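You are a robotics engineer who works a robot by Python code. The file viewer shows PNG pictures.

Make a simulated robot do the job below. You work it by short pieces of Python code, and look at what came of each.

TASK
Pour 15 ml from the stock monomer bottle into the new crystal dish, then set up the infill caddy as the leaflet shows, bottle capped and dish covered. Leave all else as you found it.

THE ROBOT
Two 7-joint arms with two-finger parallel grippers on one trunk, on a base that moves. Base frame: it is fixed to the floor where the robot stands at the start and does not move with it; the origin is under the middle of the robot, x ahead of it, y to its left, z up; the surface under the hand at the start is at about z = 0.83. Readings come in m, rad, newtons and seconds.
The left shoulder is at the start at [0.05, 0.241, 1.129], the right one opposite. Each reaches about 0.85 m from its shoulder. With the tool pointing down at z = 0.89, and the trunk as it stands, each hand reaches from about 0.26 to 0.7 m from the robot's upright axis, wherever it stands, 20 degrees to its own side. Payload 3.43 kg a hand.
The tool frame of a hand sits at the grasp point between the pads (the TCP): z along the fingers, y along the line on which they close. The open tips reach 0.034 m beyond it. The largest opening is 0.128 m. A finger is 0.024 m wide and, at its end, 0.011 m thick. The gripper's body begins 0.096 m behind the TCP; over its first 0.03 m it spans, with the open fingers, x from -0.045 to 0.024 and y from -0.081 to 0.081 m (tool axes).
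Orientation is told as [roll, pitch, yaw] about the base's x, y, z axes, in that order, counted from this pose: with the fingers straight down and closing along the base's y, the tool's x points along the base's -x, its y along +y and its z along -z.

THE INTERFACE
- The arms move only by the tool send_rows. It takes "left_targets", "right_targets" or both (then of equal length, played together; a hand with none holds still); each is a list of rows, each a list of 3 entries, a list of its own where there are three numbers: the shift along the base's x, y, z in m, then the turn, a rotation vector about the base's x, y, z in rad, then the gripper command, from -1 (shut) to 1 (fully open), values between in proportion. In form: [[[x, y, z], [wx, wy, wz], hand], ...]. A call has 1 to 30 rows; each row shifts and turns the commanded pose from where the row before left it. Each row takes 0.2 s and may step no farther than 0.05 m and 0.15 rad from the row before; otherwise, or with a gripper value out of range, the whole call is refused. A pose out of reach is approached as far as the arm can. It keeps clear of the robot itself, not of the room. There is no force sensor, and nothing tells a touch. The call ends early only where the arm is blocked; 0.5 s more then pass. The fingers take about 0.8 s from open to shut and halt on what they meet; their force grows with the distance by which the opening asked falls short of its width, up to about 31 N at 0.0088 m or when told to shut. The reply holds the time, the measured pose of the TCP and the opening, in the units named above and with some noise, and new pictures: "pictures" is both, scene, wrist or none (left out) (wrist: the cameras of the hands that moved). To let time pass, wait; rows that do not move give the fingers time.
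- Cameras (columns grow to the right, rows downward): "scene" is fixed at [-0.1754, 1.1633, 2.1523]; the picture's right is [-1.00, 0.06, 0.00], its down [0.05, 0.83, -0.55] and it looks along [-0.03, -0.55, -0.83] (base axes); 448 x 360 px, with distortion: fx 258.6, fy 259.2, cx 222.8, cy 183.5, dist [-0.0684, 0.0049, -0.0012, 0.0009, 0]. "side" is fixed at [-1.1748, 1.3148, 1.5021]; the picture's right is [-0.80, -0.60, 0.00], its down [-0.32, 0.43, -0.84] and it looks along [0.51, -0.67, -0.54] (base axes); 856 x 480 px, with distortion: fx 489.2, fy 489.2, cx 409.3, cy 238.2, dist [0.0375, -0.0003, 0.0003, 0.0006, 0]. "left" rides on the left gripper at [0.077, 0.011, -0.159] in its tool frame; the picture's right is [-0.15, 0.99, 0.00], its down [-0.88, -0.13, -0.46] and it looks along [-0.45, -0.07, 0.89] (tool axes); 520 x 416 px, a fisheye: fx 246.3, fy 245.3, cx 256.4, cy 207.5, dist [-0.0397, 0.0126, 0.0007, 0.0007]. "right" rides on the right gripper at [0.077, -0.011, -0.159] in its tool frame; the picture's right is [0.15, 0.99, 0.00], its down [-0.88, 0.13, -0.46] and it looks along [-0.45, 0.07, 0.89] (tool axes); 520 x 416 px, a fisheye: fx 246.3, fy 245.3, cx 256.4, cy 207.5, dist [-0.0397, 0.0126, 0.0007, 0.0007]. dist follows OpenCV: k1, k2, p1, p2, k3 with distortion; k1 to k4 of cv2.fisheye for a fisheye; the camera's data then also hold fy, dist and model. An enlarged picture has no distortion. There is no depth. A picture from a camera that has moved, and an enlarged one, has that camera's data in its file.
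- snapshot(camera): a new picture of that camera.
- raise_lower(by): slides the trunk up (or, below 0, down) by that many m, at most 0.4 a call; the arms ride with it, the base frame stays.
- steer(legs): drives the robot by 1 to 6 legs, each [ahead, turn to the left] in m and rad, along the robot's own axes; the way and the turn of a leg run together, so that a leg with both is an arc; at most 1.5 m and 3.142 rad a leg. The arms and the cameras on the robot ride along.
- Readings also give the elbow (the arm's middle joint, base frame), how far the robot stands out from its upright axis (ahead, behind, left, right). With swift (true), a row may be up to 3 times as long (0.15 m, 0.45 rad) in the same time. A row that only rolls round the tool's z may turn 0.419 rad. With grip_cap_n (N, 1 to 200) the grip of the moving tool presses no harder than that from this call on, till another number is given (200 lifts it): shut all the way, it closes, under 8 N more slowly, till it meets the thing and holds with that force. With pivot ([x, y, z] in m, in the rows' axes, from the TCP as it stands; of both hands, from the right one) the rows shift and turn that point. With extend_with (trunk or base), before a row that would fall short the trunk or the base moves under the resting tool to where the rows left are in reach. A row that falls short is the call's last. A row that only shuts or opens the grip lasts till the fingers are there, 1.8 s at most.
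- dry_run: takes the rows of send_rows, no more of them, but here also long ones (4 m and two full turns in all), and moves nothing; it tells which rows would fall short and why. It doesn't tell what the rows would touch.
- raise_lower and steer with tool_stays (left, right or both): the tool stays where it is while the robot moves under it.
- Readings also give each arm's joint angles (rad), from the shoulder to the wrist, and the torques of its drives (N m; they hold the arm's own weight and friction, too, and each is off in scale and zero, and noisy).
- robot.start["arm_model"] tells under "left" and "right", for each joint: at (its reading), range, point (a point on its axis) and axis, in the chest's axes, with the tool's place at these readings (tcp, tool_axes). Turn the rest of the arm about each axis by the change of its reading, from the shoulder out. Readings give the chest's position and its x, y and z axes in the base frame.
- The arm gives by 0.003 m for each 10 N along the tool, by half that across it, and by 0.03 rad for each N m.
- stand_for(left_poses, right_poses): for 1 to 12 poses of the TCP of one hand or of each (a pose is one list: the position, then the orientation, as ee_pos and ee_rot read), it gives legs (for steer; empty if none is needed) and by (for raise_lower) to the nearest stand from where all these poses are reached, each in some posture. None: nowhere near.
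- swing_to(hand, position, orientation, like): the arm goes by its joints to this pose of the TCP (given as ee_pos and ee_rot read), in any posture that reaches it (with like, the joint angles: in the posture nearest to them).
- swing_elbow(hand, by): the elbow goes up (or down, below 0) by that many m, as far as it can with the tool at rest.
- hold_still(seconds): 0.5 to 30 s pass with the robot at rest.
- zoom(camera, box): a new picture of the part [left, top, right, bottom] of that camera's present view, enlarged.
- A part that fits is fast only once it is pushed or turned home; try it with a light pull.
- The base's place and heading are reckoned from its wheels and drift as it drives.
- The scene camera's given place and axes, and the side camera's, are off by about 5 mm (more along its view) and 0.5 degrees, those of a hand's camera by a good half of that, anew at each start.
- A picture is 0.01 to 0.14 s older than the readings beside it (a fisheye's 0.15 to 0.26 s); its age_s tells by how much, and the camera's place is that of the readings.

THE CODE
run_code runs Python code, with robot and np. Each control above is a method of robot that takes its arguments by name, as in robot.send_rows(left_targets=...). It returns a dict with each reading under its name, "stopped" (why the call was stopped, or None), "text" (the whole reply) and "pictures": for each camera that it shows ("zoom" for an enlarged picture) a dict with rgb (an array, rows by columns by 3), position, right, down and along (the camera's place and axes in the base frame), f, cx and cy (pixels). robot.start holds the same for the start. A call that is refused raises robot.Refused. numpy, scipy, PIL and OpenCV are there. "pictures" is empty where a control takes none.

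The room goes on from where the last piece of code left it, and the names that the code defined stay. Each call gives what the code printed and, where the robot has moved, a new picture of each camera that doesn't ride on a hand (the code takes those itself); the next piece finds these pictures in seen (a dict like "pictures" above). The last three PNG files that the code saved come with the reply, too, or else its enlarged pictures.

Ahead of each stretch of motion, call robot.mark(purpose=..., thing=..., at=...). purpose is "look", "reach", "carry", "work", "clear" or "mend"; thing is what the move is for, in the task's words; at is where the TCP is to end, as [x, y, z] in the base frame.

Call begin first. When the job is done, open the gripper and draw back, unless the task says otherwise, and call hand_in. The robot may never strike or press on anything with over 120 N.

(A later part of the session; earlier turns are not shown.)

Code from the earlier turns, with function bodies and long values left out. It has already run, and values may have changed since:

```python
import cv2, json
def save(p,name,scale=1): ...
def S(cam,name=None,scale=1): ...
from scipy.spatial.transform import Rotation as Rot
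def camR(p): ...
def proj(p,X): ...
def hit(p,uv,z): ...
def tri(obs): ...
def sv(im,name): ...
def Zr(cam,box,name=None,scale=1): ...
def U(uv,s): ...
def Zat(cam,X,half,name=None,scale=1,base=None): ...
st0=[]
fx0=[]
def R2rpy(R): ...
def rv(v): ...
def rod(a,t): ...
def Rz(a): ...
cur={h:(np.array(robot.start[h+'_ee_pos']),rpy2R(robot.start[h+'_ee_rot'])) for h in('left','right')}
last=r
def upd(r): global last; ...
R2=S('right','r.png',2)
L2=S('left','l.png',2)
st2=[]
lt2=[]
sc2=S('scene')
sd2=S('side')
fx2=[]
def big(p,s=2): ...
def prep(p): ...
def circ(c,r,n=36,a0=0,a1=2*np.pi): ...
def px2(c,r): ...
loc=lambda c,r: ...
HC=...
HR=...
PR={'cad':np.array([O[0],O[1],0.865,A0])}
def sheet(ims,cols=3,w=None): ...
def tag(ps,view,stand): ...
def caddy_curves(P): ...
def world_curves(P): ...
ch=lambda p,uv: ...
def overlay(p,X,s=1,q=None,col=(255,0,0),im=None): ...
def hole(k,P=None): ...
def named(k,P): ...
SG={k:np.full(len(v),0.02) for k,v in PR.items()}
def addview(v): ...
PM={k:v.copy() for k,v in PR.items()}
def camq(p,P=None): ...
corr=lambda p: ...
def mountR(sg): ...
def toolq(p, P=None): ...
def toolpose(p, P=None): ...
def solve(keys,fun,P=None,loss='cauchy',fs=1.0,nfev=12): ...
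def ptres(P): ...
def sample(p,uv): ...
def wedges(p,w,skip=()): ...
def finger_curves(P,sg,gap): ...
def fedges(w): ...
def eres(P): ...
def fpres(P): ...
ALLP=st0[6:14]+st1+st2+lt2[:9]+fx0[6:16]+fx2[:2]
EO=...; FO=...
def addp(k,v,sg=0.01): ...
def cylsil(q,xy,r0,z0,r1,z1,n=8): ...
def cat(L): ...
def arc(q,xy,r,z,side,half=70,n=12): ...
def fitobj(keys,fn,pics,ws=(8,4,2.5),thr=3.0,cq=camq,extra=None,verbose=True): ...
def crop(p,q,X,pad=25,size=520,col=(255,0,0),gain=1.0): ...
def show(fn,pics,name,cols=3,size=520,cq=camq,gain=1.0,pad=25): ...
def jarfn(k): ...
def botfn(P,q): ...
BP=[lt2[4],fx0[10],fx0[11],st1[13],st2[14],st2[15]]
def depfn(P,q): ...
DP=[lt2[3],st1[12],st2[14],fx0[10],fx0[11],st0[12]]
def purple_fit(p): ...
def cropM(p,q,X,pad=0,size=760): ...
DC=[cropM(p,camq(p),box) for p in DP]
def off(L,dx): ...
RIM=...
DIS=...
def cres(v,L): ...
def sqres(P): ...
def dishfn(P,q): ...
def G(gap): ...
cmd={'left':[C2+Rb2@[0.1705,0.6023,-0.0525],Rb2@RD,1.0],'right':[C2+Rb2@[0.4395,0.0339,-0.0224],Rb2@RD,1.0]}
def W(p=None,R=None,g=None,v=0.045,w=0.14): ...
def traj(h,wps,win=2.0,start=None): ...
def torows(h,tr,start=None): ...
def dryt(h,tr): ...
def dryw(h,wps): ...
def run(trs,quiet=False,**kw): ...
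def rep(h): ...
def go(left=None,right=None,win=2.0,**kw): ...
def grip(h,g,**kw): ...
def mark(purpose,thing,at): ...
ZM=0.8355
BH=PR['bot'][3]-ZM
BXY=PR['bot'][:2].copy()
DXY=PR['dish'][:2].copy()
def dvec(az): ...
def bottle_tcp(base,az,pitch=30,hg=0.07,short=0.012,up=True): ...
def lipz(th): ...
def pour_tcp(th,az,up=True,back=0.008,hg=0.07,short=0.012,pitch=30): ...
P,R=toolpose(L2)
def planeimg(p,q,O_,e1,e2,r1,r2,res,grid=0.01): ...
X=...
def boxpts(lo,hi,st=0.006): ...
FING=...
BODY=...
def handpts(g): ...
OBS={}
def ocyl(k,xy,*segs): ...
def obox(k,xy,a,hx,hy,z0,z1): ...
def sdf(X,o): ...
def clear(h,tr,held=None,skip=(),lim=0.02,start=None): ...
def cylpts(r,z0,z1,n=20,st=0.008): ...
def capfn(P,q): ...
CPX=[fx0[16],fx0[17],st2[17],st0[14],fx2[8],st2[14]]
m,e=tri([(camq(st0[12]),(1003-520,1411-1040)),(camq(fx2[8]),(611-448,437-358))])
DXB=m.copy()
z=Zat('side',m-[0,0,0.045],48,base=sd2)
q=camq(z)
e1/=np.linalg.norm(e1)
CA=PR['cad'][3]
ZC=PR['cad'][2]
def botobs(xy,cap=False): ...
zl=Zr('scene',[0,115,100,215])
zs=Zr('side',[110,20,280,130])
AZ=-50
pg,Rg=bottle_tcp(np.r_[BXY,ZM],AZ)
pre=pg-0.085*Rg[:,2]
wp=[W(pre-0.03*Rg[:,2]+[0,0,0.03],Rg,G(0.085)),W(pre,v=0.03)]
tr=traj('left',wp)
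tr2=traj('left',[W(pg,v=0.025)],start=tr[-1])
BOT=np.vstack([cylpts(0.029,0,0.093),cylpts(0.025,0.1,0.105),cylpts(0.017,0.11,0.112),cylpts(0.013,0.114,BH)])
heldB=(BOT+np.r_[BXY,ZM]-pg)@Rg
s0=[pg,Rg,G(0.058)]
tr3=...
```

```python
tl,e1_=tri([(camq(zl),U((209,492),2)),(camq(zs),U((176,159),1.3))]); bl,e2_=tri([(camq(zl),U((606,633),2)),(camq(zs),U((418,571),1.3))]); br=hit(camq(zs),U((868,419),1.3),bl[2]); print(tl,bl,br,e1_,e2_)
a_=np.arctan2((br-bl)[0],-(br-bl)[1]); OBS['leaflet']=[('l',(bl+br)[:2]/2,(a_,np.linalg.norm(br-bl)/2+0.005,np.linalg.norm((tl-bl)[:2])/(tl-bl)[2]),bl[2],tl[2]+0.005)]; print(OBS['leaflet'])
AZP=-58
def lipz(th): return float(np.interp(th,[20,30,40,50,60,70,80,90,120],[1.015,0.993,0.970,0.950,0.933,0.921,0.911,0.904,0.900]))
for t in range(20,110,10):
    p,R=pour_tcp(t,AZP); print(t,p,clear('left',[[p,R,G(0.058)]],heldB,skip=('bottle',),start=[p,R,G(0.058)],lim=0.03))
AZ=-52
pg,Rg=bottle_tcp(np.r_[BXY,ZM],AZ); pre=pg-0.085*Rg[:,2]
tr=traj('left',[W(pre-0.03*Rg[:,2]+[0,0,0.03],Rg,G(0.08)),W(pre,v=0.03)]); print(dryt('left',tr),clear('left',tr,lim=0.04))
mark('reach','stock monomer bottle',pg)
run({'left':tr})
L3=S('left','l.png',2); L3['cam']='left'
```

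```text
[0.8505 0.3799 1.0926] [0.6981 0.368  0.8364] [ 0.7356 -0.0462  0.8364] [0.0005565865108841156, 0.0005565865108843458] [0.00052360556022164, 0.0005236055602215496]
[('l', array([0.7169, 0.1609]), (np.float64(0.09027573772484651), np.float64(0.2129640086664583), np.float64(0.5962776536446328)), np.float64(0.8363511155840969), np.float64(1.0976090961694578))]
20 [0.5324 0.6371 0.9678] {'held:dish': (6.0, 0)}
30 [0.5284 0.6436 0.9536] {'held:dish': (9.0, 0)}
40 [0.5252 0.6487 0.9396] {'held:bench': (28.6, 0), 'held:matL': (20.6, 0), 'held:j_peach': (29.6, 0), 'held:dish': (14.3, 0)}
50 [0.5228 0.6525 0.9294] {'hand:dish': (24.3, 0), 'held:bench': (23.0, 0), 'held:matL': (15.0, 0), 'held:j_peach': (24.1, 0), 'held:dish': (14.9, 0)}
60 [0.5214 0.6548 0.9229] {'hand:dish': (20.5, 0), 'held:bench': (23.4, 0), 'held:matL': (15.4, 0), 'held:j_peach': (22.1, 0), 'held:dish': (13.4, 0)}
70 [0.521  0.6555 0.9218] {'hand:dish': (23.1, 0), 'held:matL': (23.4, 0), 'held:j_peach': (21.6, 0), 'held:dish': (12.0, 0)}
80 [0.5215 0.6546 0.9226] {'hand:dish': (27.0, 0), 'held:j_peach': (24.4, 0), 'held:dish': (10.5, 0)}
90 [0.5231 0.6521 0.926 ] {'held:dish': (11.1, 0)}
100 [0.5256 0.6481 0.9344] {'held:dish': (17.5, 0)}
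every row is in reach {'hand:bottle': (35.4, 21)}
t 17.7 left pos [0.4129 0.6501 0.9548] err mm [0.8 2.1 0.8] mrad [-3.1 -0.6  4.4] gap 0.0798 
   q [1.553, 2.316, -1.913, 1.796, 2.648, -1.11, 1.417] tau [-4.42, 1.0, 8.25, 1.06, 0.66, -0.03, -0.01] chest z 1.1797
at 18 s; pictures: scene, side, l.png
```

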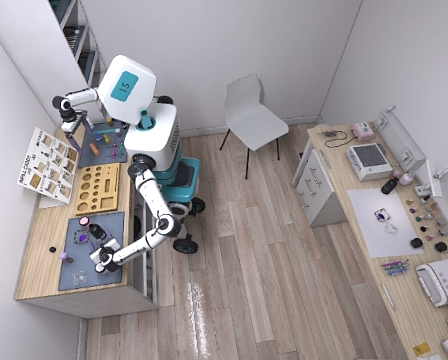

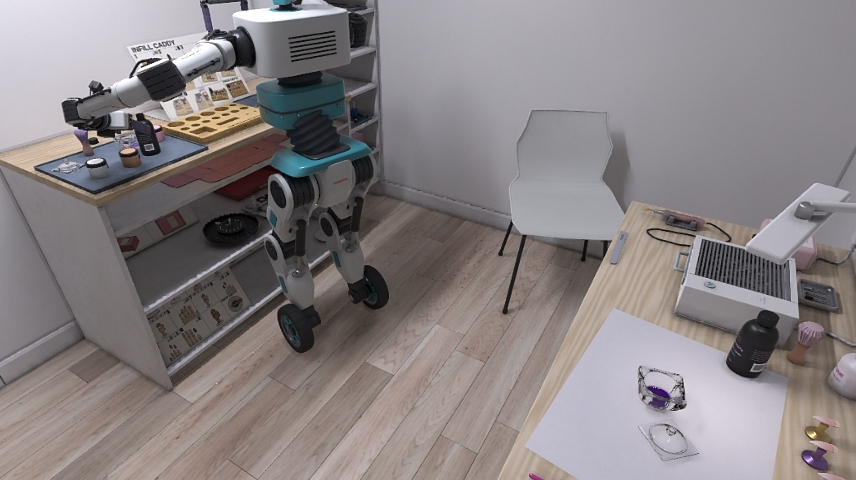

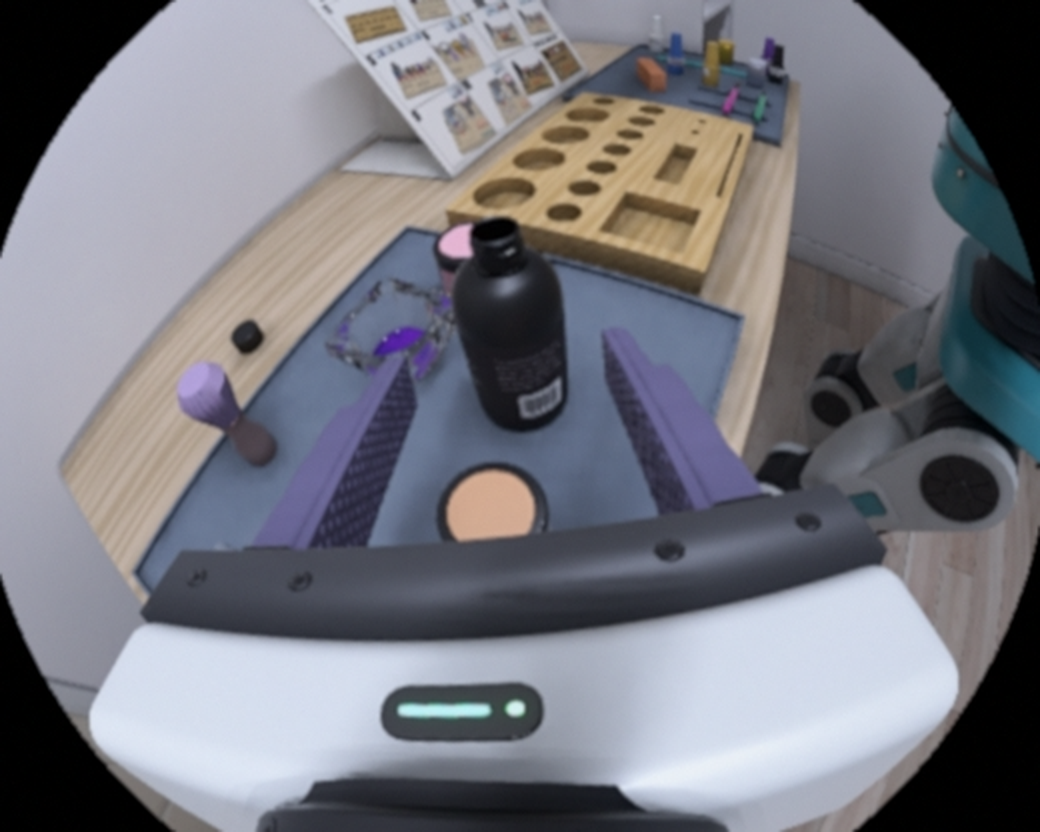

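```python
VIEWS={}; STAND=2; SKIP=set(); nview=[0]
def look(h,targets,half=42):
    b=S(h); b['cam']=h; nview[0]+=1; v='%s%d'%(h[0],nview[0]); addview(v); ps=[]
    for X in targets:
        hf=half
        if len(X)==2: X,hf=X
        ps.append(Zat(h,X,hf,base=b))
    tag(ps+[b],v,STAND)
    for p in ps+[b]: p['skip']=set(SKIP)
    VIEWS[v]=dict(h=h,ps=ps,base=b,cmd=list(cmd[h]),cur=cur[h],q=last[h+'_joint angles'],gap=last[h+'_finger_gap'])
    return v,ps,b
def fixed(cam,X,half=None):
    p=Zat(cam,X,half or (30 if cam=='scene' else 55),base=sc2 if cam=='scene' else sd2); p['view']=None; p['stand']=None; p['skip']=set(SKIP); return p
def localize(v,ws=(8,3),verbose=True):
    global EO,FO
    FO_=FO; FO=[]
    for w in ws:
        EO=[o for o in(wedges(p,w,p.get('skip',())) for p in VIEWS[v]['ps']) if o]
        r,sd=solve(['v_'+v],eres,nfev=6,fs=max(1,w/3))
    FO=FO_; P,R=toolpose(VIEWS[v]['base']); c=VIEWS[v]['cmd']; VIEWS[v]['tool']=(P,R)
    if verbose: print(v,'n',len(r),'med %.2f'%np.median(np.abs(r)),'view corr',PR['v_'+v]*1000,'| tool-cmd mm',np.round((P-c[0])*1000,2),'mrad',np.round(Rot.from_matrix(R@c[1].T).as_rotvec()*1000,1))
    return P,R
def bundle(extra_keys=()):
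    global EO,FO
    ps=ALLP+[p for v in VIEWS.values() for p in v['ps']]
    EO=[o for o in(wedges(p,3,p.get('skip',())) for p in ps) if o]; FO=fedges(4)
    keys=[k for k in PR if k[:2] in('c_','v_','d_') or k in('cad','jar','j_pink','j_white','j_peach','fing')]
    r,sd=solve(keys,eres,nfev=4); print('bundle n',len(r),'med %.2f'%np.median(np.abs(r)))
    for k in('cad','c_left','c_right','fing'): print('  ',k,PR[k],sd[k])
# the caddy's dimensions are round numbers: fix them
for k in HC: PR['h_'+k][:2]=np.round(PR['h_'+k][:2],3)
for k in HR: PR['r_'+k][:2]=np.round(PR['r_'+k][:2],3)
v,ps,b=look('left',[hole('bottle'),hole('dish'),hole('b1'),np.r_[PR['j_peach'],0.883],(np.r_[BXY,0.9],60),np.r_[DXY,0.86],PR['cap'][:3],(DXB-[0,0,0.04],50)])
localize(v); bundle(); localize(v)
for vv in('v_L2','v_R2'): print(PR[vv]*1000)
fitobj(['bot'],botfn,BP+[ps[4]],ws=(4,2.5)); show(botfn,[ps[4]],'z1.png',1,700,gain=1.5); save(ps[5],'z2.png',2)
```

```text
l1 n 715 med 0.34 view corr [-3.0663  1.653  -5.1596 -0.7497  2.6999  3.828 ] | tool-cmd mm [-0.92  4.48  3.33] mrad [-5.3  0.6 -2.9]
bundle n 7502 med 0.20
   cad [0.533  0.2679 0.8546 0.0928] [0.0005 0.0004 0.0008 0.0007]
   c_left [-0.0005  0.0041 -0.0049  0.0017  0.0007  0.0039] [0.0008 0.0007 0.0008 0.0002 0.0003 0.0009]
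   c_right [-0.0022 -0.001  -0.0013  0.0022  0.0005  0.0027] [0.0007 0.0007 0.0009 0.0002 0.0003 0.0009]
   fing [ 0.0339  0.0118 -0.0115  0.0003] [0.0005 0.0003 0.0003 0.0003]
l1 n 719 med 0.32 view corr [-0.8496  0.3207 -2.0416 -0.987   1.0023  2.4847] | tool-cmd mm [-0.76  3.32  1.92] mrad [-3.1 -0.8  0.2]
[-2.5653  0.338   0.6082  0.3962 -0.4733 -1.2805]
[-0.7196  0.8752  0.3777  0.5287 -0.4422  0.0255]
n 251 med 0.40 inl 0.84
   bot [0.4639 0.5811 0.0292 0.9687 0.0117] [0.     0.     0.     0.0001 0.0001]
at 18 s; pictures: z1.png, z2.png
```

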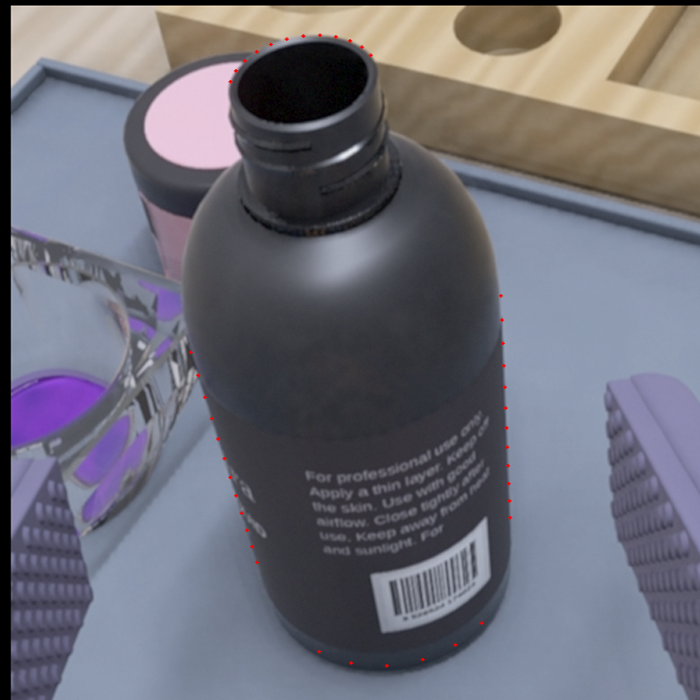

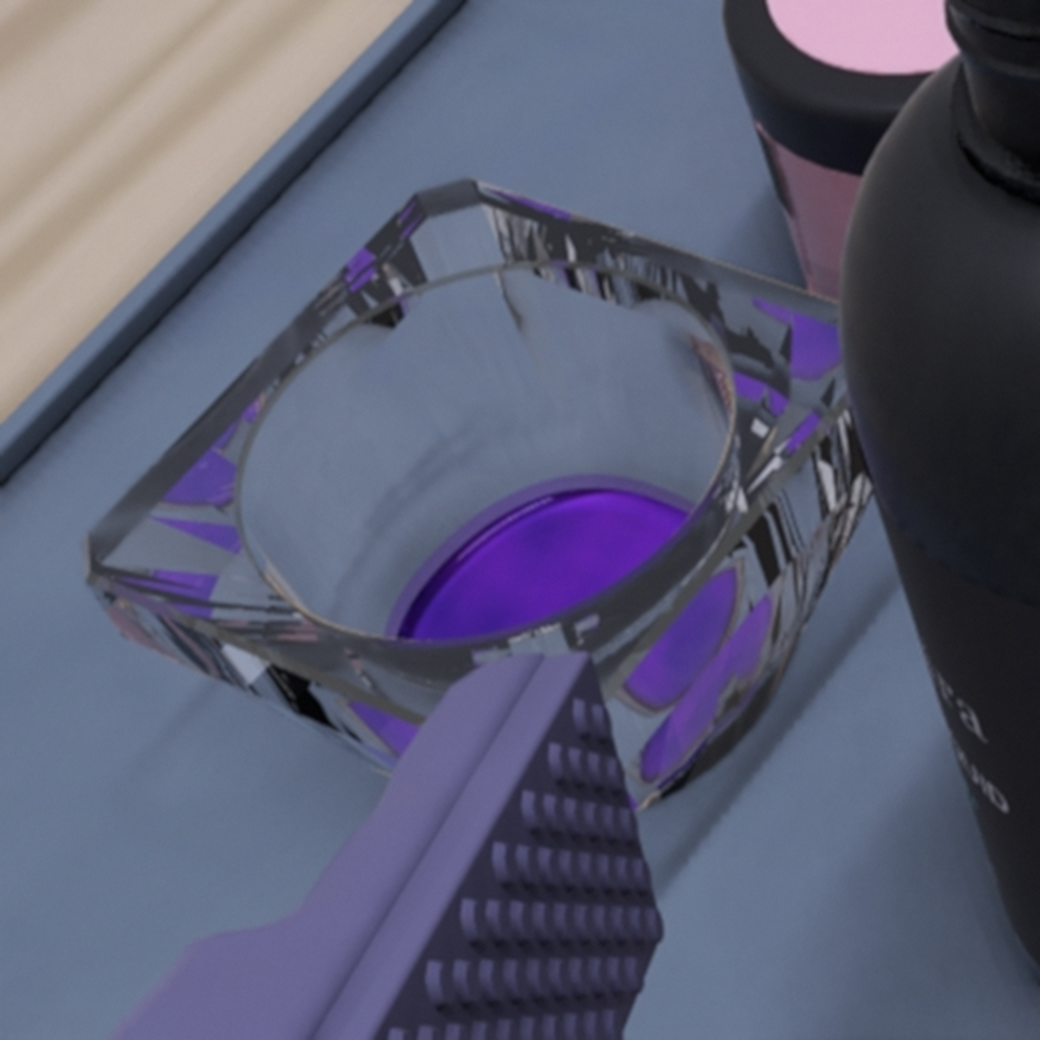

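```python
for k in list(PR):
    if k.startswith('v_'): SG[k]=np.array([0.004]*3+[0.0025]*3)
def addview(v): PR['v_'+v]=np.zeros(6); SG['v_'+v]=np.array([0.004]*3+[0.0025]*3); PM['v_'+v]=np.zeros(6)
def bundle():
    global EO,FO
    ps=ALLP+[p for v in VIEWS.values() for p in v['ps']]
    EO=[o for o in(wedges(p,3,p.get('skip',())) for p in ps) if o]; FO=fedges(4)
    keys=[k for k in PR if k[:2] in('c_','v_') or k in('jar','j_pink','j_white','j_peach','fing')]
    r,sd=solve(keys,eres,nfev=4); print('bundle n',len(r),'med %.2f'%np.median(np.abs(r)))
    for k in('jar','c_left','c_right','fing'): print('  ',k,PR[k],sd[k])
bundle(); localize(v)
ZC=PR['cad'][2]; ZM=ZC-0.02; ZB=ZC-0.028; CA=PR['cad'][3]
PR['jarb'][2]=ZM+0.001
fitobj(['bot'],botfn,BP+[ps[4]],ws=(3,2)); fitobj(['cap'],capfn,CPX+[ps[6]],ws=(4,2))
BXY=PR['bot'][:2].copy(); BH=PR['bot'][3]-ZM; print('BH',BH)
def recrop(d,p):
    q=camq(p); 
    for k in('position','right','down','along'): d[k]=q[k]
for d,p in zip(DC,DP): recrop(d,p)
DC.append(camq(ps[5])); DC[-1]['rgb']=ps[5]['rgb']; DC=DC[:4]+[DC[-1]]+DC[4:-1]
RIM.append(U([(240,490),(270,390),(350,320),(450,277),(560,262),(660,285),(720,350),(736,430),(705,510),(620,585),(520,628),(410,640),(320,622),(260,570)],2))
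DIS.append(U([(398,632),(430,575),(500,515),(580,489),(640,492),(690,512)],2))
r,sd=solve(['dish'],lambda P:cres(P['dish'],RIM)); print(PR['dish'],np.round(r,1))
r,sd=solve(['disc'],lambda P:cres(P['disc'],DIS)); print(PR['disc'],np.round(r,1))
OFF={'left':(np.zeros(3),np.eye(3)),'right':(np.zeros(3),np.eye(3))}
def setoff(v):
    d=VIEWS[v]; P,R=d['tool']; OFF[d['h']]=(P-d['cmd'][0],R@d['cmd'][1].T)
def C_(h,p=None,R=None,**kw):
    # waypoint from a true pose to a command
    dp,dR=OFF[h]; return W(None if p is None else np.array(p)-dp,None if R is None else dR.T@R,**kw)
setoff(v)
pg,Rg=bottle_tcp(np.r_[BXY,ZM],AZ)
go(left=[C_('left',pg,Rg,v=0.025)])
grip('left',-1)
v,ps,b=look('left',[hole('bottle'),hole('dish'),hole('b1'),hole('dust'),(np.r_[BXY,0.9],75),np.r_[PR['j_pink'],0.883],np.r_[BXY,0.96]])
localize(v); save(b,'l.png',2)
```

```text
bundle n 7498 med 0.19
   jar [0.882 0.021] [0. 0.]
   c_left [-0.001   0.0035 -0.0041  0.0019  0.0006  0.0045] [0.0023 0.0022 0.0013 0.0005 0.0006 0.0008]
   c_right [-0.0019 -0.0008  0.      0.0021  0.0008  0.0025] [0.002  0.0019 0.0012 0.0004 0.0005 0.0008]
   fing [ 0.0339  0.0117 -0.0116  0.0002] [0.0006 0.0003 0.0003 0.0002]
l1 n 718 med 0.34 view corr [-1.6184  1.181  -1.6945 -1.1171  1.4168  3.1707] | tool-cmd mm [-0.98  3.65  2.6 ] mrad [-3.9  0.1  0.5]
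n 263 med 0.37 inl 0.90
   bot [0.4639 0.5812 0.0292 0.9688 0.0116] [0.     0.     0.     0.0001 0.0001]
n 223 med 0.26 inl 1.00
   cap [0.7237 0.6472 0.8434 0.0149 0.8269] [0.0001 0.0001 0.0001 0.0001 0.0001]
BH 0.13413010350498777
[0.5582 0.5951 0.8764 0.0301] [-1.4  0.5  4.   0.8  2.4  0.2  0.4  0.7 -2.4 -0.2  2.4 -1.8 -0.5  0.5  0.7 -0.3 -1.4 -1.3  0.   2.4  1.8  1.1 -0.7  0.7 -5.4 -1.4 -0.8 -3.1 -3.1 -0.5  0.3
 -2.3 -4.1 -0.9 -4.7 -3.4  0.9 -2.7 -4.7 -0.4  0.8  4.5  4.7 -1.5 -0.2 -1.7  3.5  2.5  0.6  0.5  0.7 -1.6  0.8  2.9  1.6  0.3 -0.8  0.1 -1.2]
[0.5583 0.5956 0.8446 0.0226] [-0.6 -1.4  2.   0.5  1.   0.   1.8  0.4  3.5 -1.3  1.1  2.  -3.2  1.8 -4.1  0.1 -0.3 -2.3 -2.  -0.4  2.9  1.1  3.8 -0.7 -2.3 -0.3  0.6 -0.4 -1.2]
t 19.4 left pos [0.4585 0.5867 0.908 ] err mm [ 0.  1. -0.] mrad [ 1.9 -0.5 -1.6] gap 0.0798 
   q [1.642, 2.194, -2.089, 1.916, 2.581, -0.838, 1.464] tau [-1.83, -0.68, 7.34, 1.86, 0.61, 0.05, -0.01] chest z 1.1745
t 20.6 left pos [0.4587 0.5867 0.9078] err mm [ 0.2  1.  -0.2] mrad [ 1.6 -0.1  2.6] gap 0.0566 
   q [1.642, 2.194, -2.089, 1.916, 2.583, -0.836, 1.464] tau [-1.48, -1.28, 7.41, 1.63, 0.6, -0.08, -0.02] chest z 1.1745
l2 n 824 med 0.36 view corr [ 0.6754 -1.1175  0.8083 -0.0267 -0.7068 -1.1423] | tool-cmd mm [-0.75  0.85 -1.2 ] mrad [ 2.  -1.7  3.6]
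at 21 s; pictures: scene, side, l.png
```

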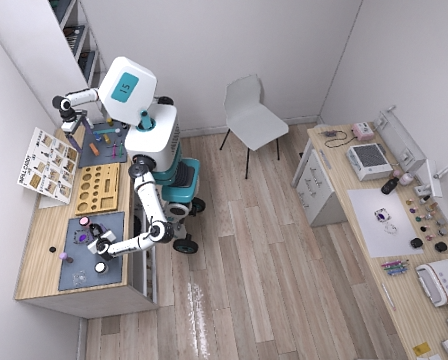

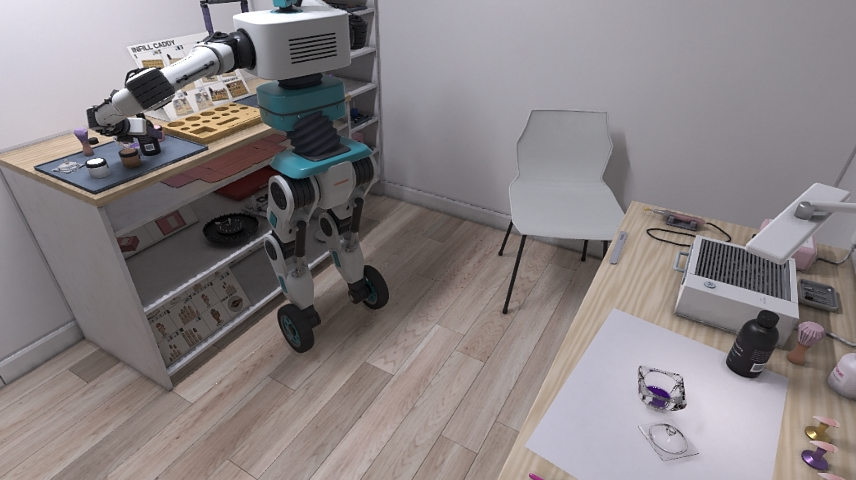

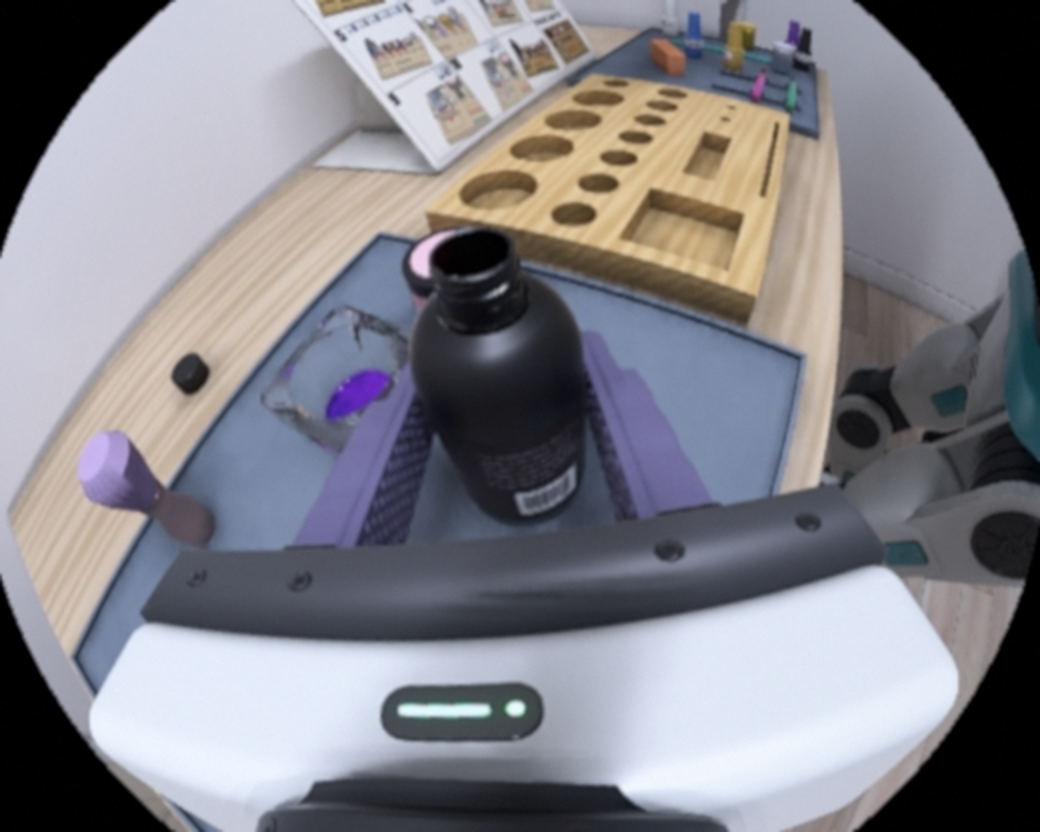

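```python
VIEWS['l1']['stale']=True
def objq(q,pos,R):
    r=dict(q); r['position']=R.T@(q['position']-pos); r['right'],r['down'],r['along']=camR(q)@R; return r
def posed(local,key,pos0,R0_):
    def fn(P,q):
        o=P[key]; pos=pos0+o[:3]; R=rv(o[3:])@R0_; X,Tn=local(P,objq(q,pos,R)); return X@R.T+pos,Tn@R.T
    return fn
def fitpose(local,pos0,R0_,pics,sg=(0.004,0.004,0.002,0.02,0.02,1e-5),ws=(8,4,2.5),name=None,gain=1.3,thr=3.0,size=520,verbose=True,keys=(),cols=3):
    addp('o',np.zeros(6),sg); pos0=np.array(pos0,float); fn=posed(local,'o',pos0,R0_); fitobj(['o']+list(keys),fn,pics,ws,thr,verbose=verbose)
    if name: show(fn,pics,name,min(cols,len(pics)),size,gain=gain)
    return pos0+PR['o'][:3],rv(PR['o'][3:])@R0_
O2=np.zeros(2)
def bot_local(P,q): return cat([cylsil(q,O2,0.0292,0.01,0.0292,0.09,12),arc(q,O2,0.0116,BH,'far',80,12),arc(q,O2,0.0282,0.002,'near',50,8)])
def rlook(targets,half=42):
    v,ps,b=look('right',targets,half); return v,ps,b
vr,pr_,br_=look('right',[np.r_[BXY,0.9],np.r_[DXY,0.86],hole('bottle'),hole('dish'),hole('p1')]); localize(vr)
fs_=fixed('scene',np.r_[BXY,0.9]); fd_=fixed('side',np.r_[BXY,0.9])
pos,R=fitpose(bot_local,np.r_[BXY,ZM],np.eye(3),[ps[4],ps[6],pr_[0],pr_[1],fs_,fd_],name='z1.png',gain=1.6)
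Pt,Rt=VIEWS[v]['tool']; HELD={'left':(Rt.T@(pos-Pt),Rt.T@R)}; print(pos,HELD['left'])
tau0=[robot.hold_still(seconds=0.5)['left_joint torques']]
print(tau0)
```

```text
r3 n 614 med 0.20 view corr [-2.6607  0.8462  1.2534  0.7784 -0.8529 -0.2753] | tool-cmd mm [ 0.43 -0.92 -1.21] mrad [-1.9  0.7 -2.2]
n 181 med 0.58 inl 0.80
   o [-0.0015 -0.0005 -0.0011  0.0007  0.0095 -0.    ] [0.0001 0.0001 0.0001 0.001  0.0011 0.    ]
[0.4624 0.5806 0.8335] (array([-0.0596,  0.0004,  0.0434]), array([[ 0.2992, -0.3976,  0.8674],
       [-0.786 , -0.6181, -0.0121],
       [ 0.5409, -0.6782, -0.4975]]))
[[-1.31, -0.63, 7.36, 1.67, 0.61, -0.11, -0.04]]
at 21 s; pictures: scene, side, z1.png
```

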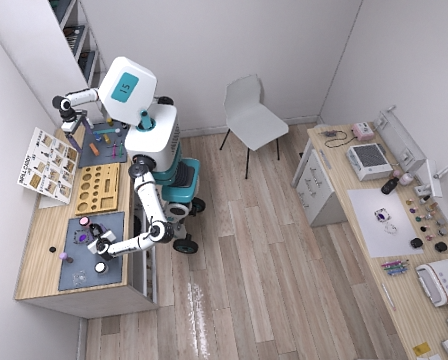

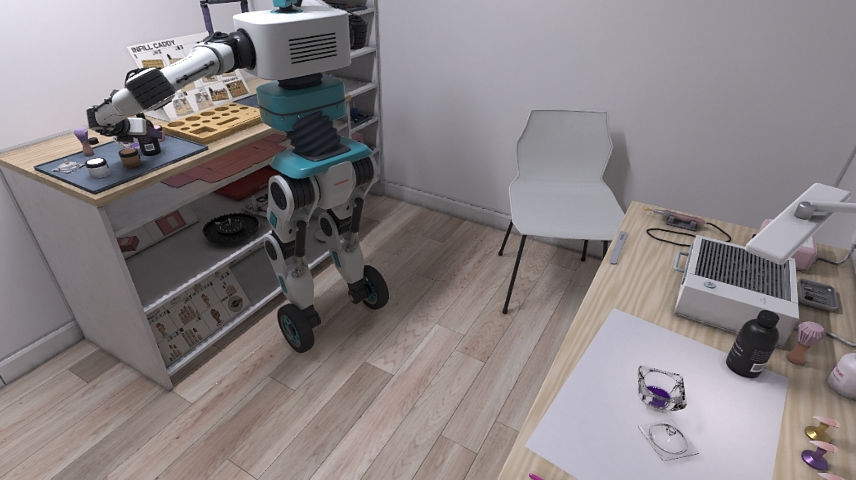

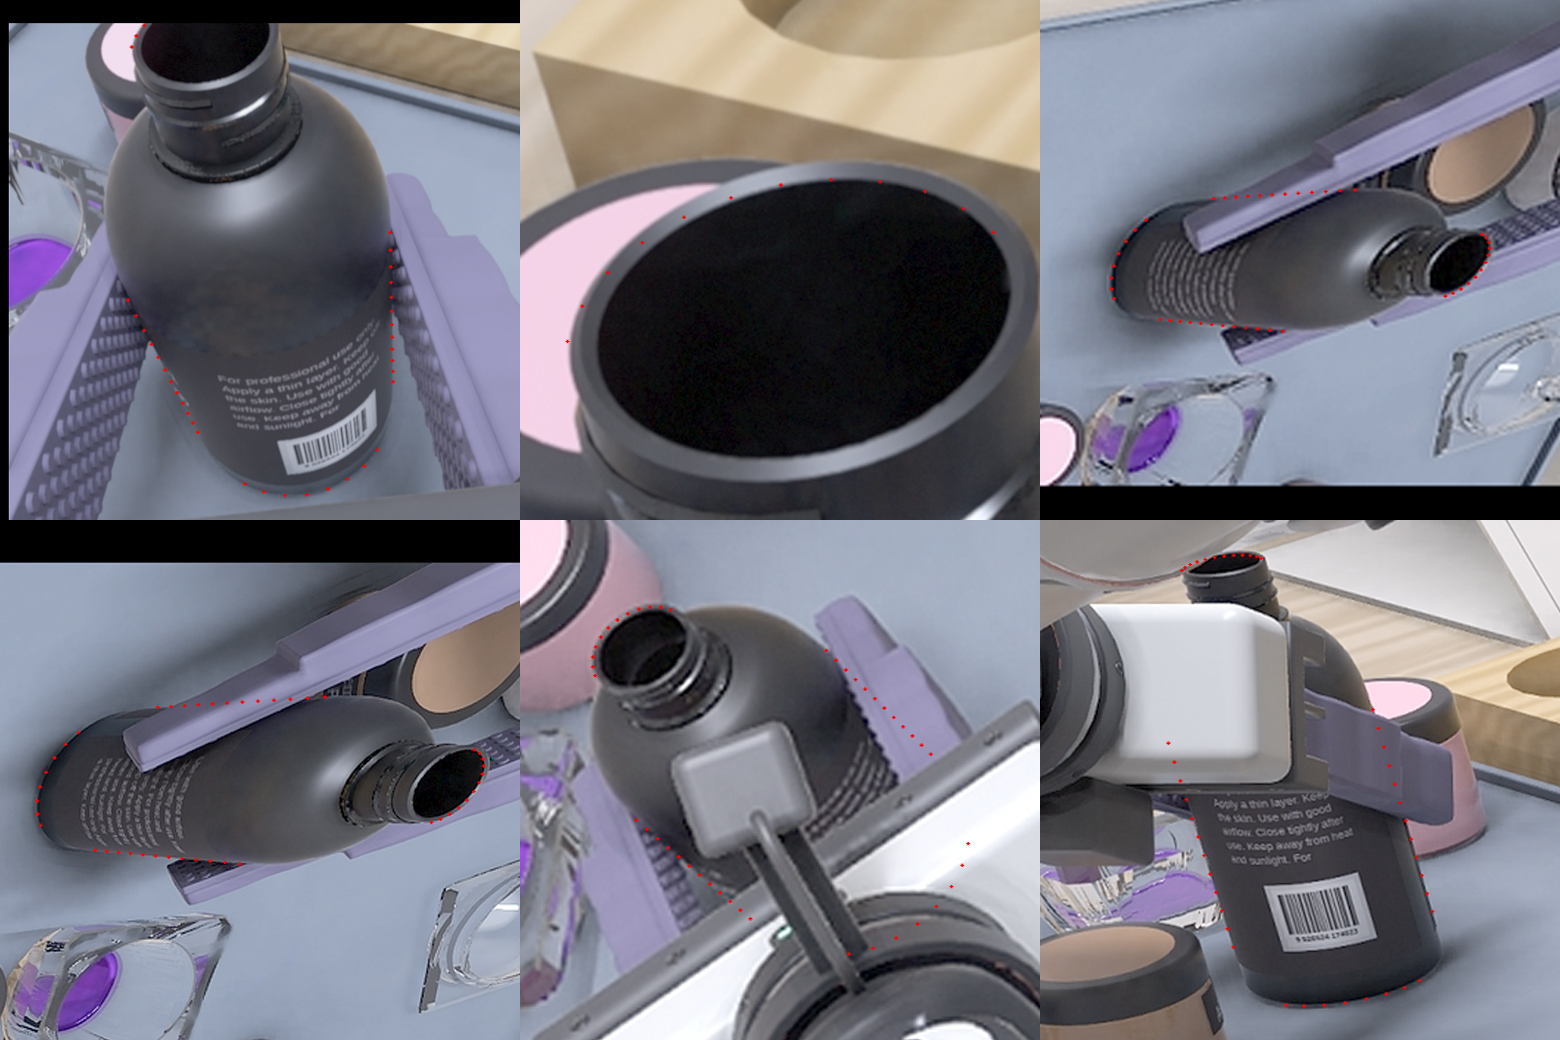

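```python
addp('rin',[0.0102],0.001)
def bot_local(P,q): return cat([cylsil(q,O2,0.0292,0.01,0.0292,0.09,12),circ((0,0,BH),P['rin'][0],24),arc(q,O2,0.0282,0.002,'near',50,8)])
pos,R=fitpose(bot_local,np.r_[BXY,ZM]+[-0.0008,-0.0006,0],np.eye(3),[ps[4],ps[6],pr_[1],fs_,fd_],ws=(6,3,2),keys=['rin'],name='z1.png',gain=1.6,size=400,cols=5)
HELD['left']=(Rt.T@(pos-Pt),Rt.T@R); print(HELD['left'][0]); setoff(v)
def tool_for(h,pos,R):
    hp,hR=HELD[h]; Rt=R@hR.T; return np.array(pos)-Rt@hp,Rt
heldB=BOT@HELD['left'][1].T+HELD['left'][0]
DXY=PR['dish'][:2].copy()
def pour_pose(th,back=0.008,az=AZP):
    d=dvec(az); Rb=rod(np.cross([0,0,1.],d),np.radians(th))@Rz(np.radians(az-AZ)); lip=np.r_[DXY,lipz(th)]-back*d
    return tool_for('left',lip-Rb@(0.0116*dvec(AZ)+[0,0,BH]),Rb)
p0=cmd['left'][0]
tr=traj('left',[W(p0+[0,0,0.03],v=0.02),W(p0+[0.005,0.005,0.068],v=0.025),C_('left',*pour_pose(22),v=0.025,w=0.09)]+[C_('left',*pour_pose(t),w=0.08) for t in(30,35,40,45)])
print(len(tr),dryt('left',tr),clear('left',tr,heldB,skip=('bottle','held:matL','held:bench'),lim=0.02))
mark('work','stock monomer bottle',pour_pose(75)[0])
run({'left':tr}); r=robot.hold_still(seconds=0.5); upd(r); rep('left')
def pourview(name):
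    a=Zat('right',np.r_[DXY,0.875],30,base=br_); a['view']=vr; a['stand']=2
    lb=S('left'); lb['cam']='left'; l=Zat('left',np.r_[DXY,0.86],62,base=lb)
    m=Zat('left',toolpose(lb)[0]+toolpose(lb)[1]@(HELD['left'][0]+HELD['left'][1]@[0,0,BH]),42,base=lb)
    X=np.array([[DXY[0]+i*0.04,DXY[1]+j*0.04,z] for i in(-1,1) for j in(-1,1) for z in(0.84,0.92)])
    c=cropM(a,camq(a),X,size=520)
    if name: sv(sheet([c['rgb'],big(l,1),(255*(m['rgb']/255.)**0.65).astype(np.uint8)]),name)
    return a,l,m,lb
a45=pourview('z2.png'); save(a45[3],'l.png',1.5); print(a45[0]['f'])
```

```text
n 199 med 0.56 inl 0.81
   o [-0.0005  0.0002 -0.0001  0.0028  0.0016  0.    ] [0.0001 0.0001 0.     0.0008 0.0008 0.    ]
   rin [0.0104] [0.]
[-0.0586  0.0001  0.0429]
14 every row is in reach {'held:dish': (1.2, 8)}
t 24.2 left pos [0.5245 0.6515 0.9314] err mm [0.4 1.8 0.2] mrad [-2.4 -1.4  4.1] gap 0.0566 
   q [1.19, 1.766, -1.306, 1.763, 1.82, -1.272, 2.278] tau [6.32, 7.32, 9.16, -0.28, 0.22, 0.24, -0.04] chest z 1.1745
t 24.7 left pos [0.5245 0.6513 0.9315] err mm [0.4 1.6 0.3] mrad [-3.2 -2.   1.1] gap 0.0566 
   q [1.19, 1.766, -1.306, 1.763, 1.822, -1.271, 2.276] tau [7.35, 8.31, 8.91, -0.06, 0.26, 0.27, -0.04] chest z 1.1745
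872.1
at 25 s; pictures: scene, side, z1.png, z2.png, l.png
```

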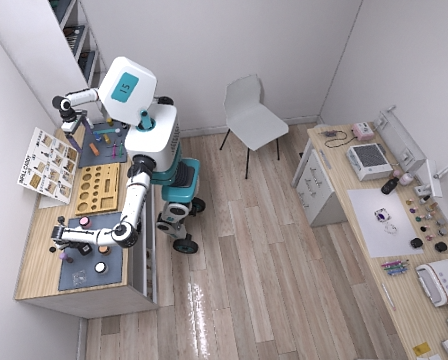

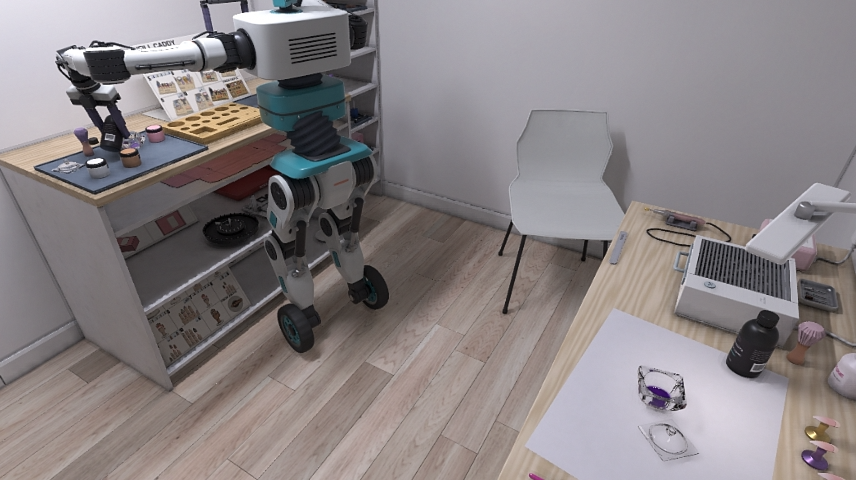

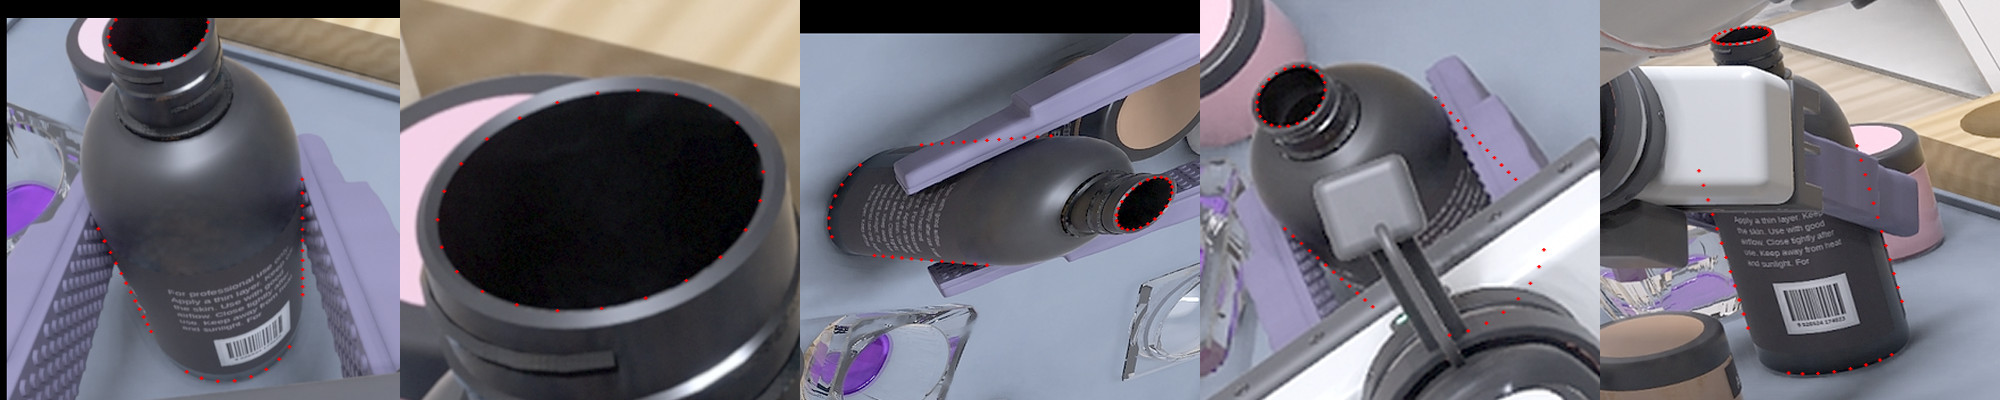

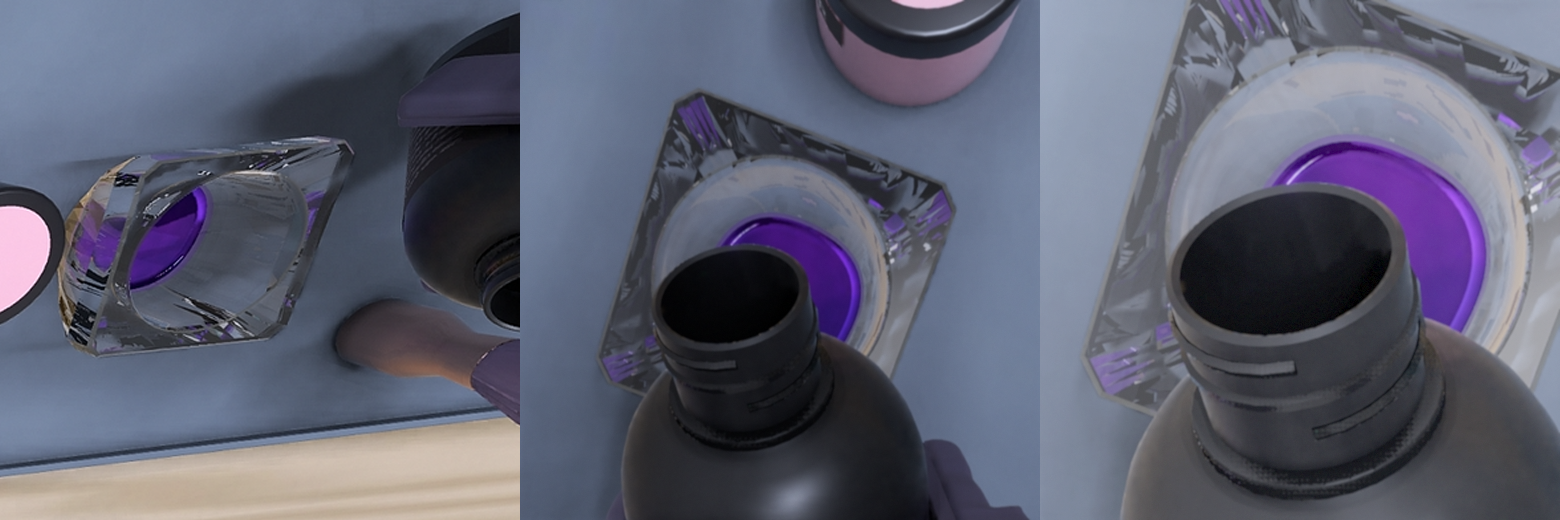

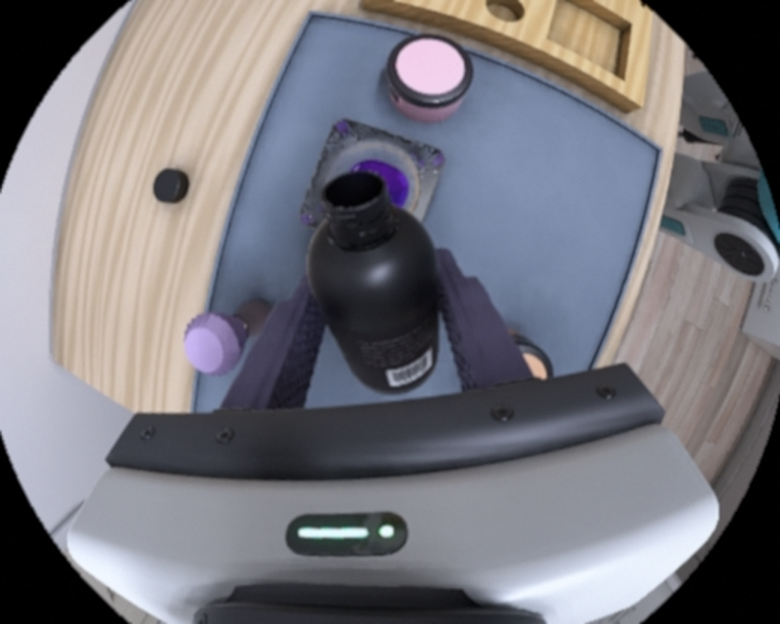

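```python
zz=np.arange(0.002,BH,0.0005); rr=np.interp(zz,[0,0.09,0.098,0.105,0.110,0.114,0.2],[0.028,0.028,0.0262,0.0222,0.0165,0.0104,0.0104])
def Vcap(th,head=0):
    t=np.radians(th); lev=BH*np.cos(t)-0.0104*np.sin(t)+head   # height of the lip; a point has height z cos - x sin
    x0=np.clip((zz*np.cos(t)-lev)/np.sin(t)/rr,-1,1); return float((rr**2*(np.arccos(x0)-x0*np.sqrt(1-x0**2))).sum()*0.0005*1e6)
print([(t,round(Vcap(t))) for t in list(range(45,70,5))+list(range(70,104,2))])
v,ps,b=look('left',[np.r_[PR['j_pink'],0.882],(np.r_[DXY,0.86],62),PR['cap'][:3],DXB-[0,0,0.02],hole('dish')]); localize(v)
ex,ey=np.array([0,-1.,0]),np.array([-1.,0,0])
def ortho_at(p,z,half=0.05,res=0.00016,c=None): return planeimg(p,camq(p),np.r_[DXY if c is None else c,z],ex,ey,(-half,half),(-half,half),res)
sv(sheet([ortho_at(ps[1],PR['dish'][2]),ortho_at(ps[1],PR['disc'][2]),ortho_at(a45[0],PR['dish'][2]),ortho_at(st2[14],PR['dish'][2])],2),'z1.png')
Pt,Rt=VIEWS[v]['tool']; hp,hR=HELD['left']; print('lip',Pt+Rt@(hp+hR@(0.0116*dvec(AZ)+[0,0,BH])),'axis',np.degrees(np.arccos((Rt@hR)[2,2])))
```

```text
[(45, 260), (50, 257), (55, 252), (60, 244), (65, 233), (70, 217), (72, 207), (74, 195), (76, 181), (78, 165), (80, 149), (82, 133), (84, 116), (86, 99), (88, 83), (90, 68), (92, 53), (94, 39), (96, 27), (98, 17), (100, 11), (102, 7)]
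l4 n 172 med 0.19 view corr [ 0.088  -2.8006 -1.3735  0.7533 -1.6714 -0.2801] | tool-cmd mm [ 1.83 -1.07 -1.23] mrad [-1.9 -2.5  2.9]
lip [0.5565 0.6001 0.9602] axis 44.78273319472125
at 25 s; pictures: z1.png
```

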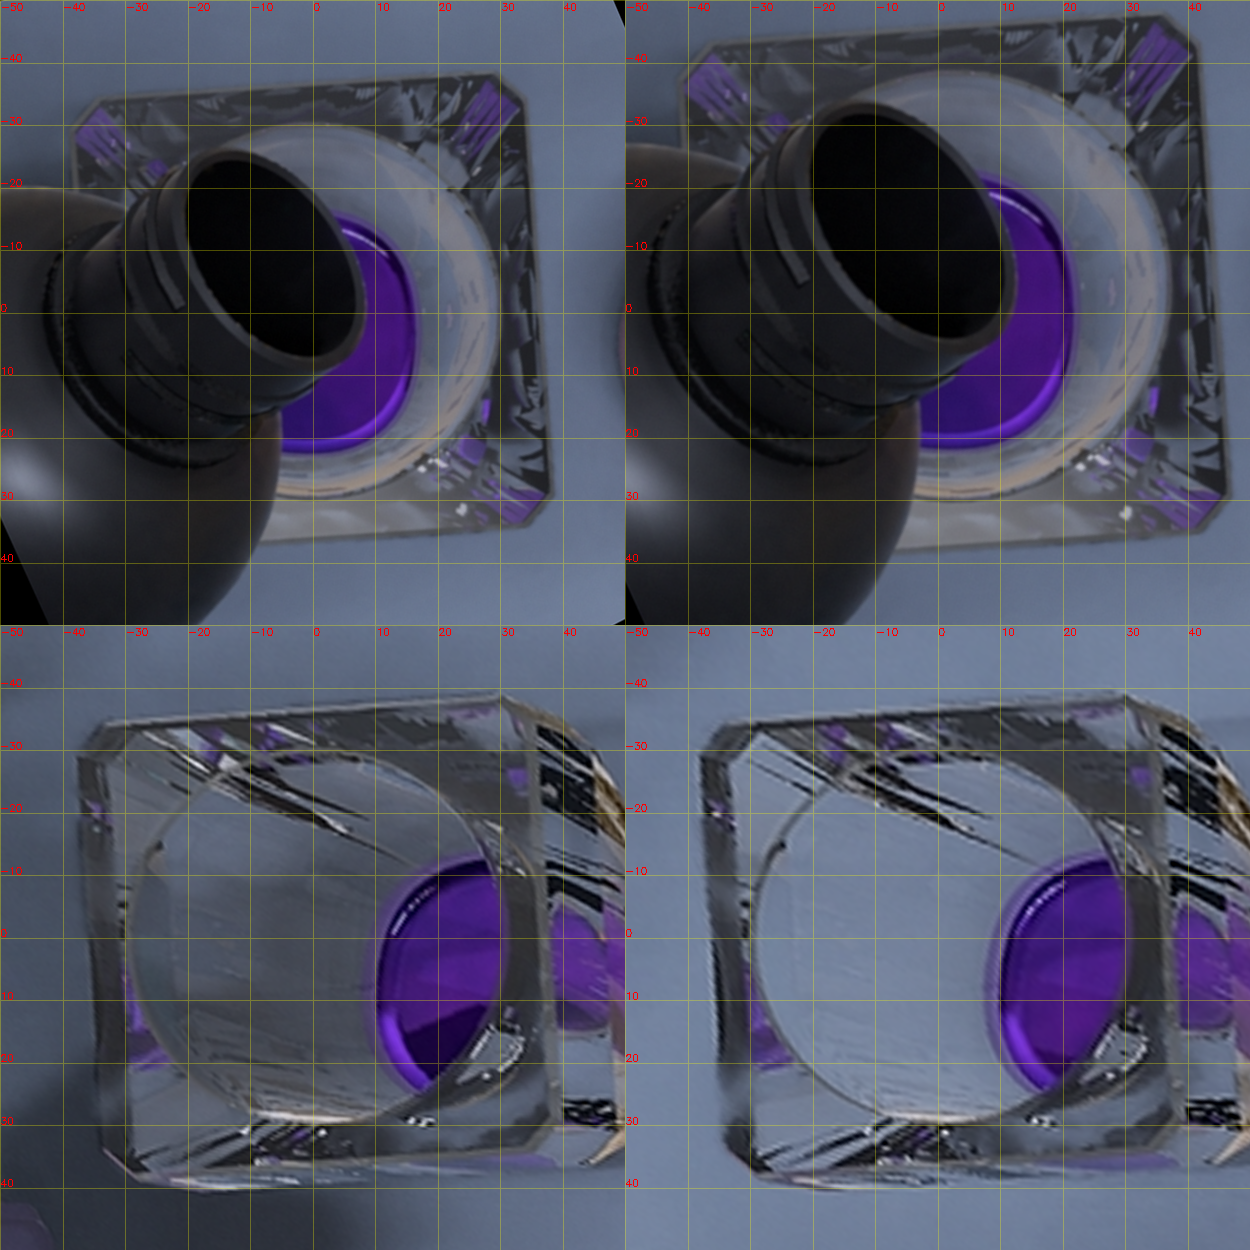

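```python
setoff(v); TH=45.0
def dishband(a):
    # far wall of the cavity as the right camera sees it: rows = height on the wall, columns = azimuth
    q=camq(a); c=q['position'][:2]-DXY; ph=np.arctan2(-c[1],-c[0])+np.radians(np.linspace(-40,40,81)); z=np.arange(0.838,0.868,0.0002)
    r=0.0226+(z-PR['disc'][2])*(0.0302-0.0226)/(PR['dish'][2]-PR['disc'][2]); r=r[:,None]*(1-0.03*np.cos(4*(ph-0.065)))[None]
    X=np.stack([DXY[0]+r*np.cos(ph),DXY[1]+r*np.sin(ph),z[:,None]+0*r],-1); uv=proj(q,X).astype(np.float32)
    return z,cv2.remap(a['rgb'].astype(np.float32),uv[...,0],uv[...,1],cv2.INTER_LINEAR)
def level(a):
    z,B=dishband(a); pur=np.median((B[...,2]-B[...,1])/(B[...,2]+B[...,1]+10),axis=1); k=np.where(pur>0.3)[0]
    if len(k)==0: return np.nan,pur
    k=k.max(); return (z[k]+0.0002*(pur[k]-0.3)/(pur[k]-pur[k+1]) if k+1<len(z) else z[k]),pur
def rdish():
    a=Zr('right',RBOX); a['view']=vr; a['stand']=2; return a
u=proj(br_,np.r_[DXY,0.875]); RBOX=[u[0]-30,u[1]-30,u[0]+30,u[1]+30]
def hp_(B): return B-cv2.GaussianBlur(B,(0,0),6)
prevB=dishband(a45[0])[1]; LV0=level(a45[0])[0]; print('level0',LV0,level(st2[14])[0])
def thumbs(a,th):
    lb=S('left'); lb['cam']='left'; P_,R_=toolpose(lb); mouth=P_+R_@(HELD['left'][0]+HELD['left'][1]@[0,0,BH])
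    l=Zat('left',mouth,70,base=lb)
    X=np.array([[DXY[0]+i*0.03,DXY[1]+j*0.03,z] for i in(-1,1) for j in(-1,1) for z in(0.845,lipz(th)+0.015)])
    c=cropM(a,camq(a),X,size=360)['rgb']; l2=cv2.resize(l['rgb'].astype(np.uint8),(360,360),interpolation=cv2.INTER_AREA)
    im=(255*(np.vstack([c,l2])/255.)**0.75).astype(np.uint8); cv2.putText(im,'%.1f'%th,(4,18),0,0.6,(255,255,0),2); return im,l
def tilt(th,hold=0.5,w=0.06):
    global TH
    ts=np.linspace(TH,th,max(2,int(abs(th-TH)/3)+2))[1:]
    go(left=[C_('left',*pour_pose(t),w=w) for t in ts],win=1.0,quiet=True); TH=th
    if hold: upd(robot.hold_still(seconds=hold))
def steps(ths):
    global prevB
    ims=[]
    for th in ths:
        tilt(th); a=rdish(); lv=level(a)[0]; B=dishband(a)[1]; df=cv2.GaussianBlur(np.abs(hp_(B)-hp_(prevB)).mean(2),(0,0),2)[:90].max(); prevB=B
        im,l=thumbs(a,th); ims.append(im); print('th',th,'t',last['t'],'level %.2f mm'%((lv-LV0)*1000),'diff %.1f'%df,'q',last['left_joint angles'])
        if not abs(lv-LV0)<0.0004 or df>9: break
    sv(np.hstack(ims),'z1.png')
steps([55,61])
```

```text
level0 0.8438458288486691 0.8441284043246408
th 55 t 26.5 level 0.04 mm diff 17.4 q [1.164, 1.696, -1.253, 1.791, 1.651, -1.412, 2.41]
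at 26 s; pictures: scene, side, z1.png
```

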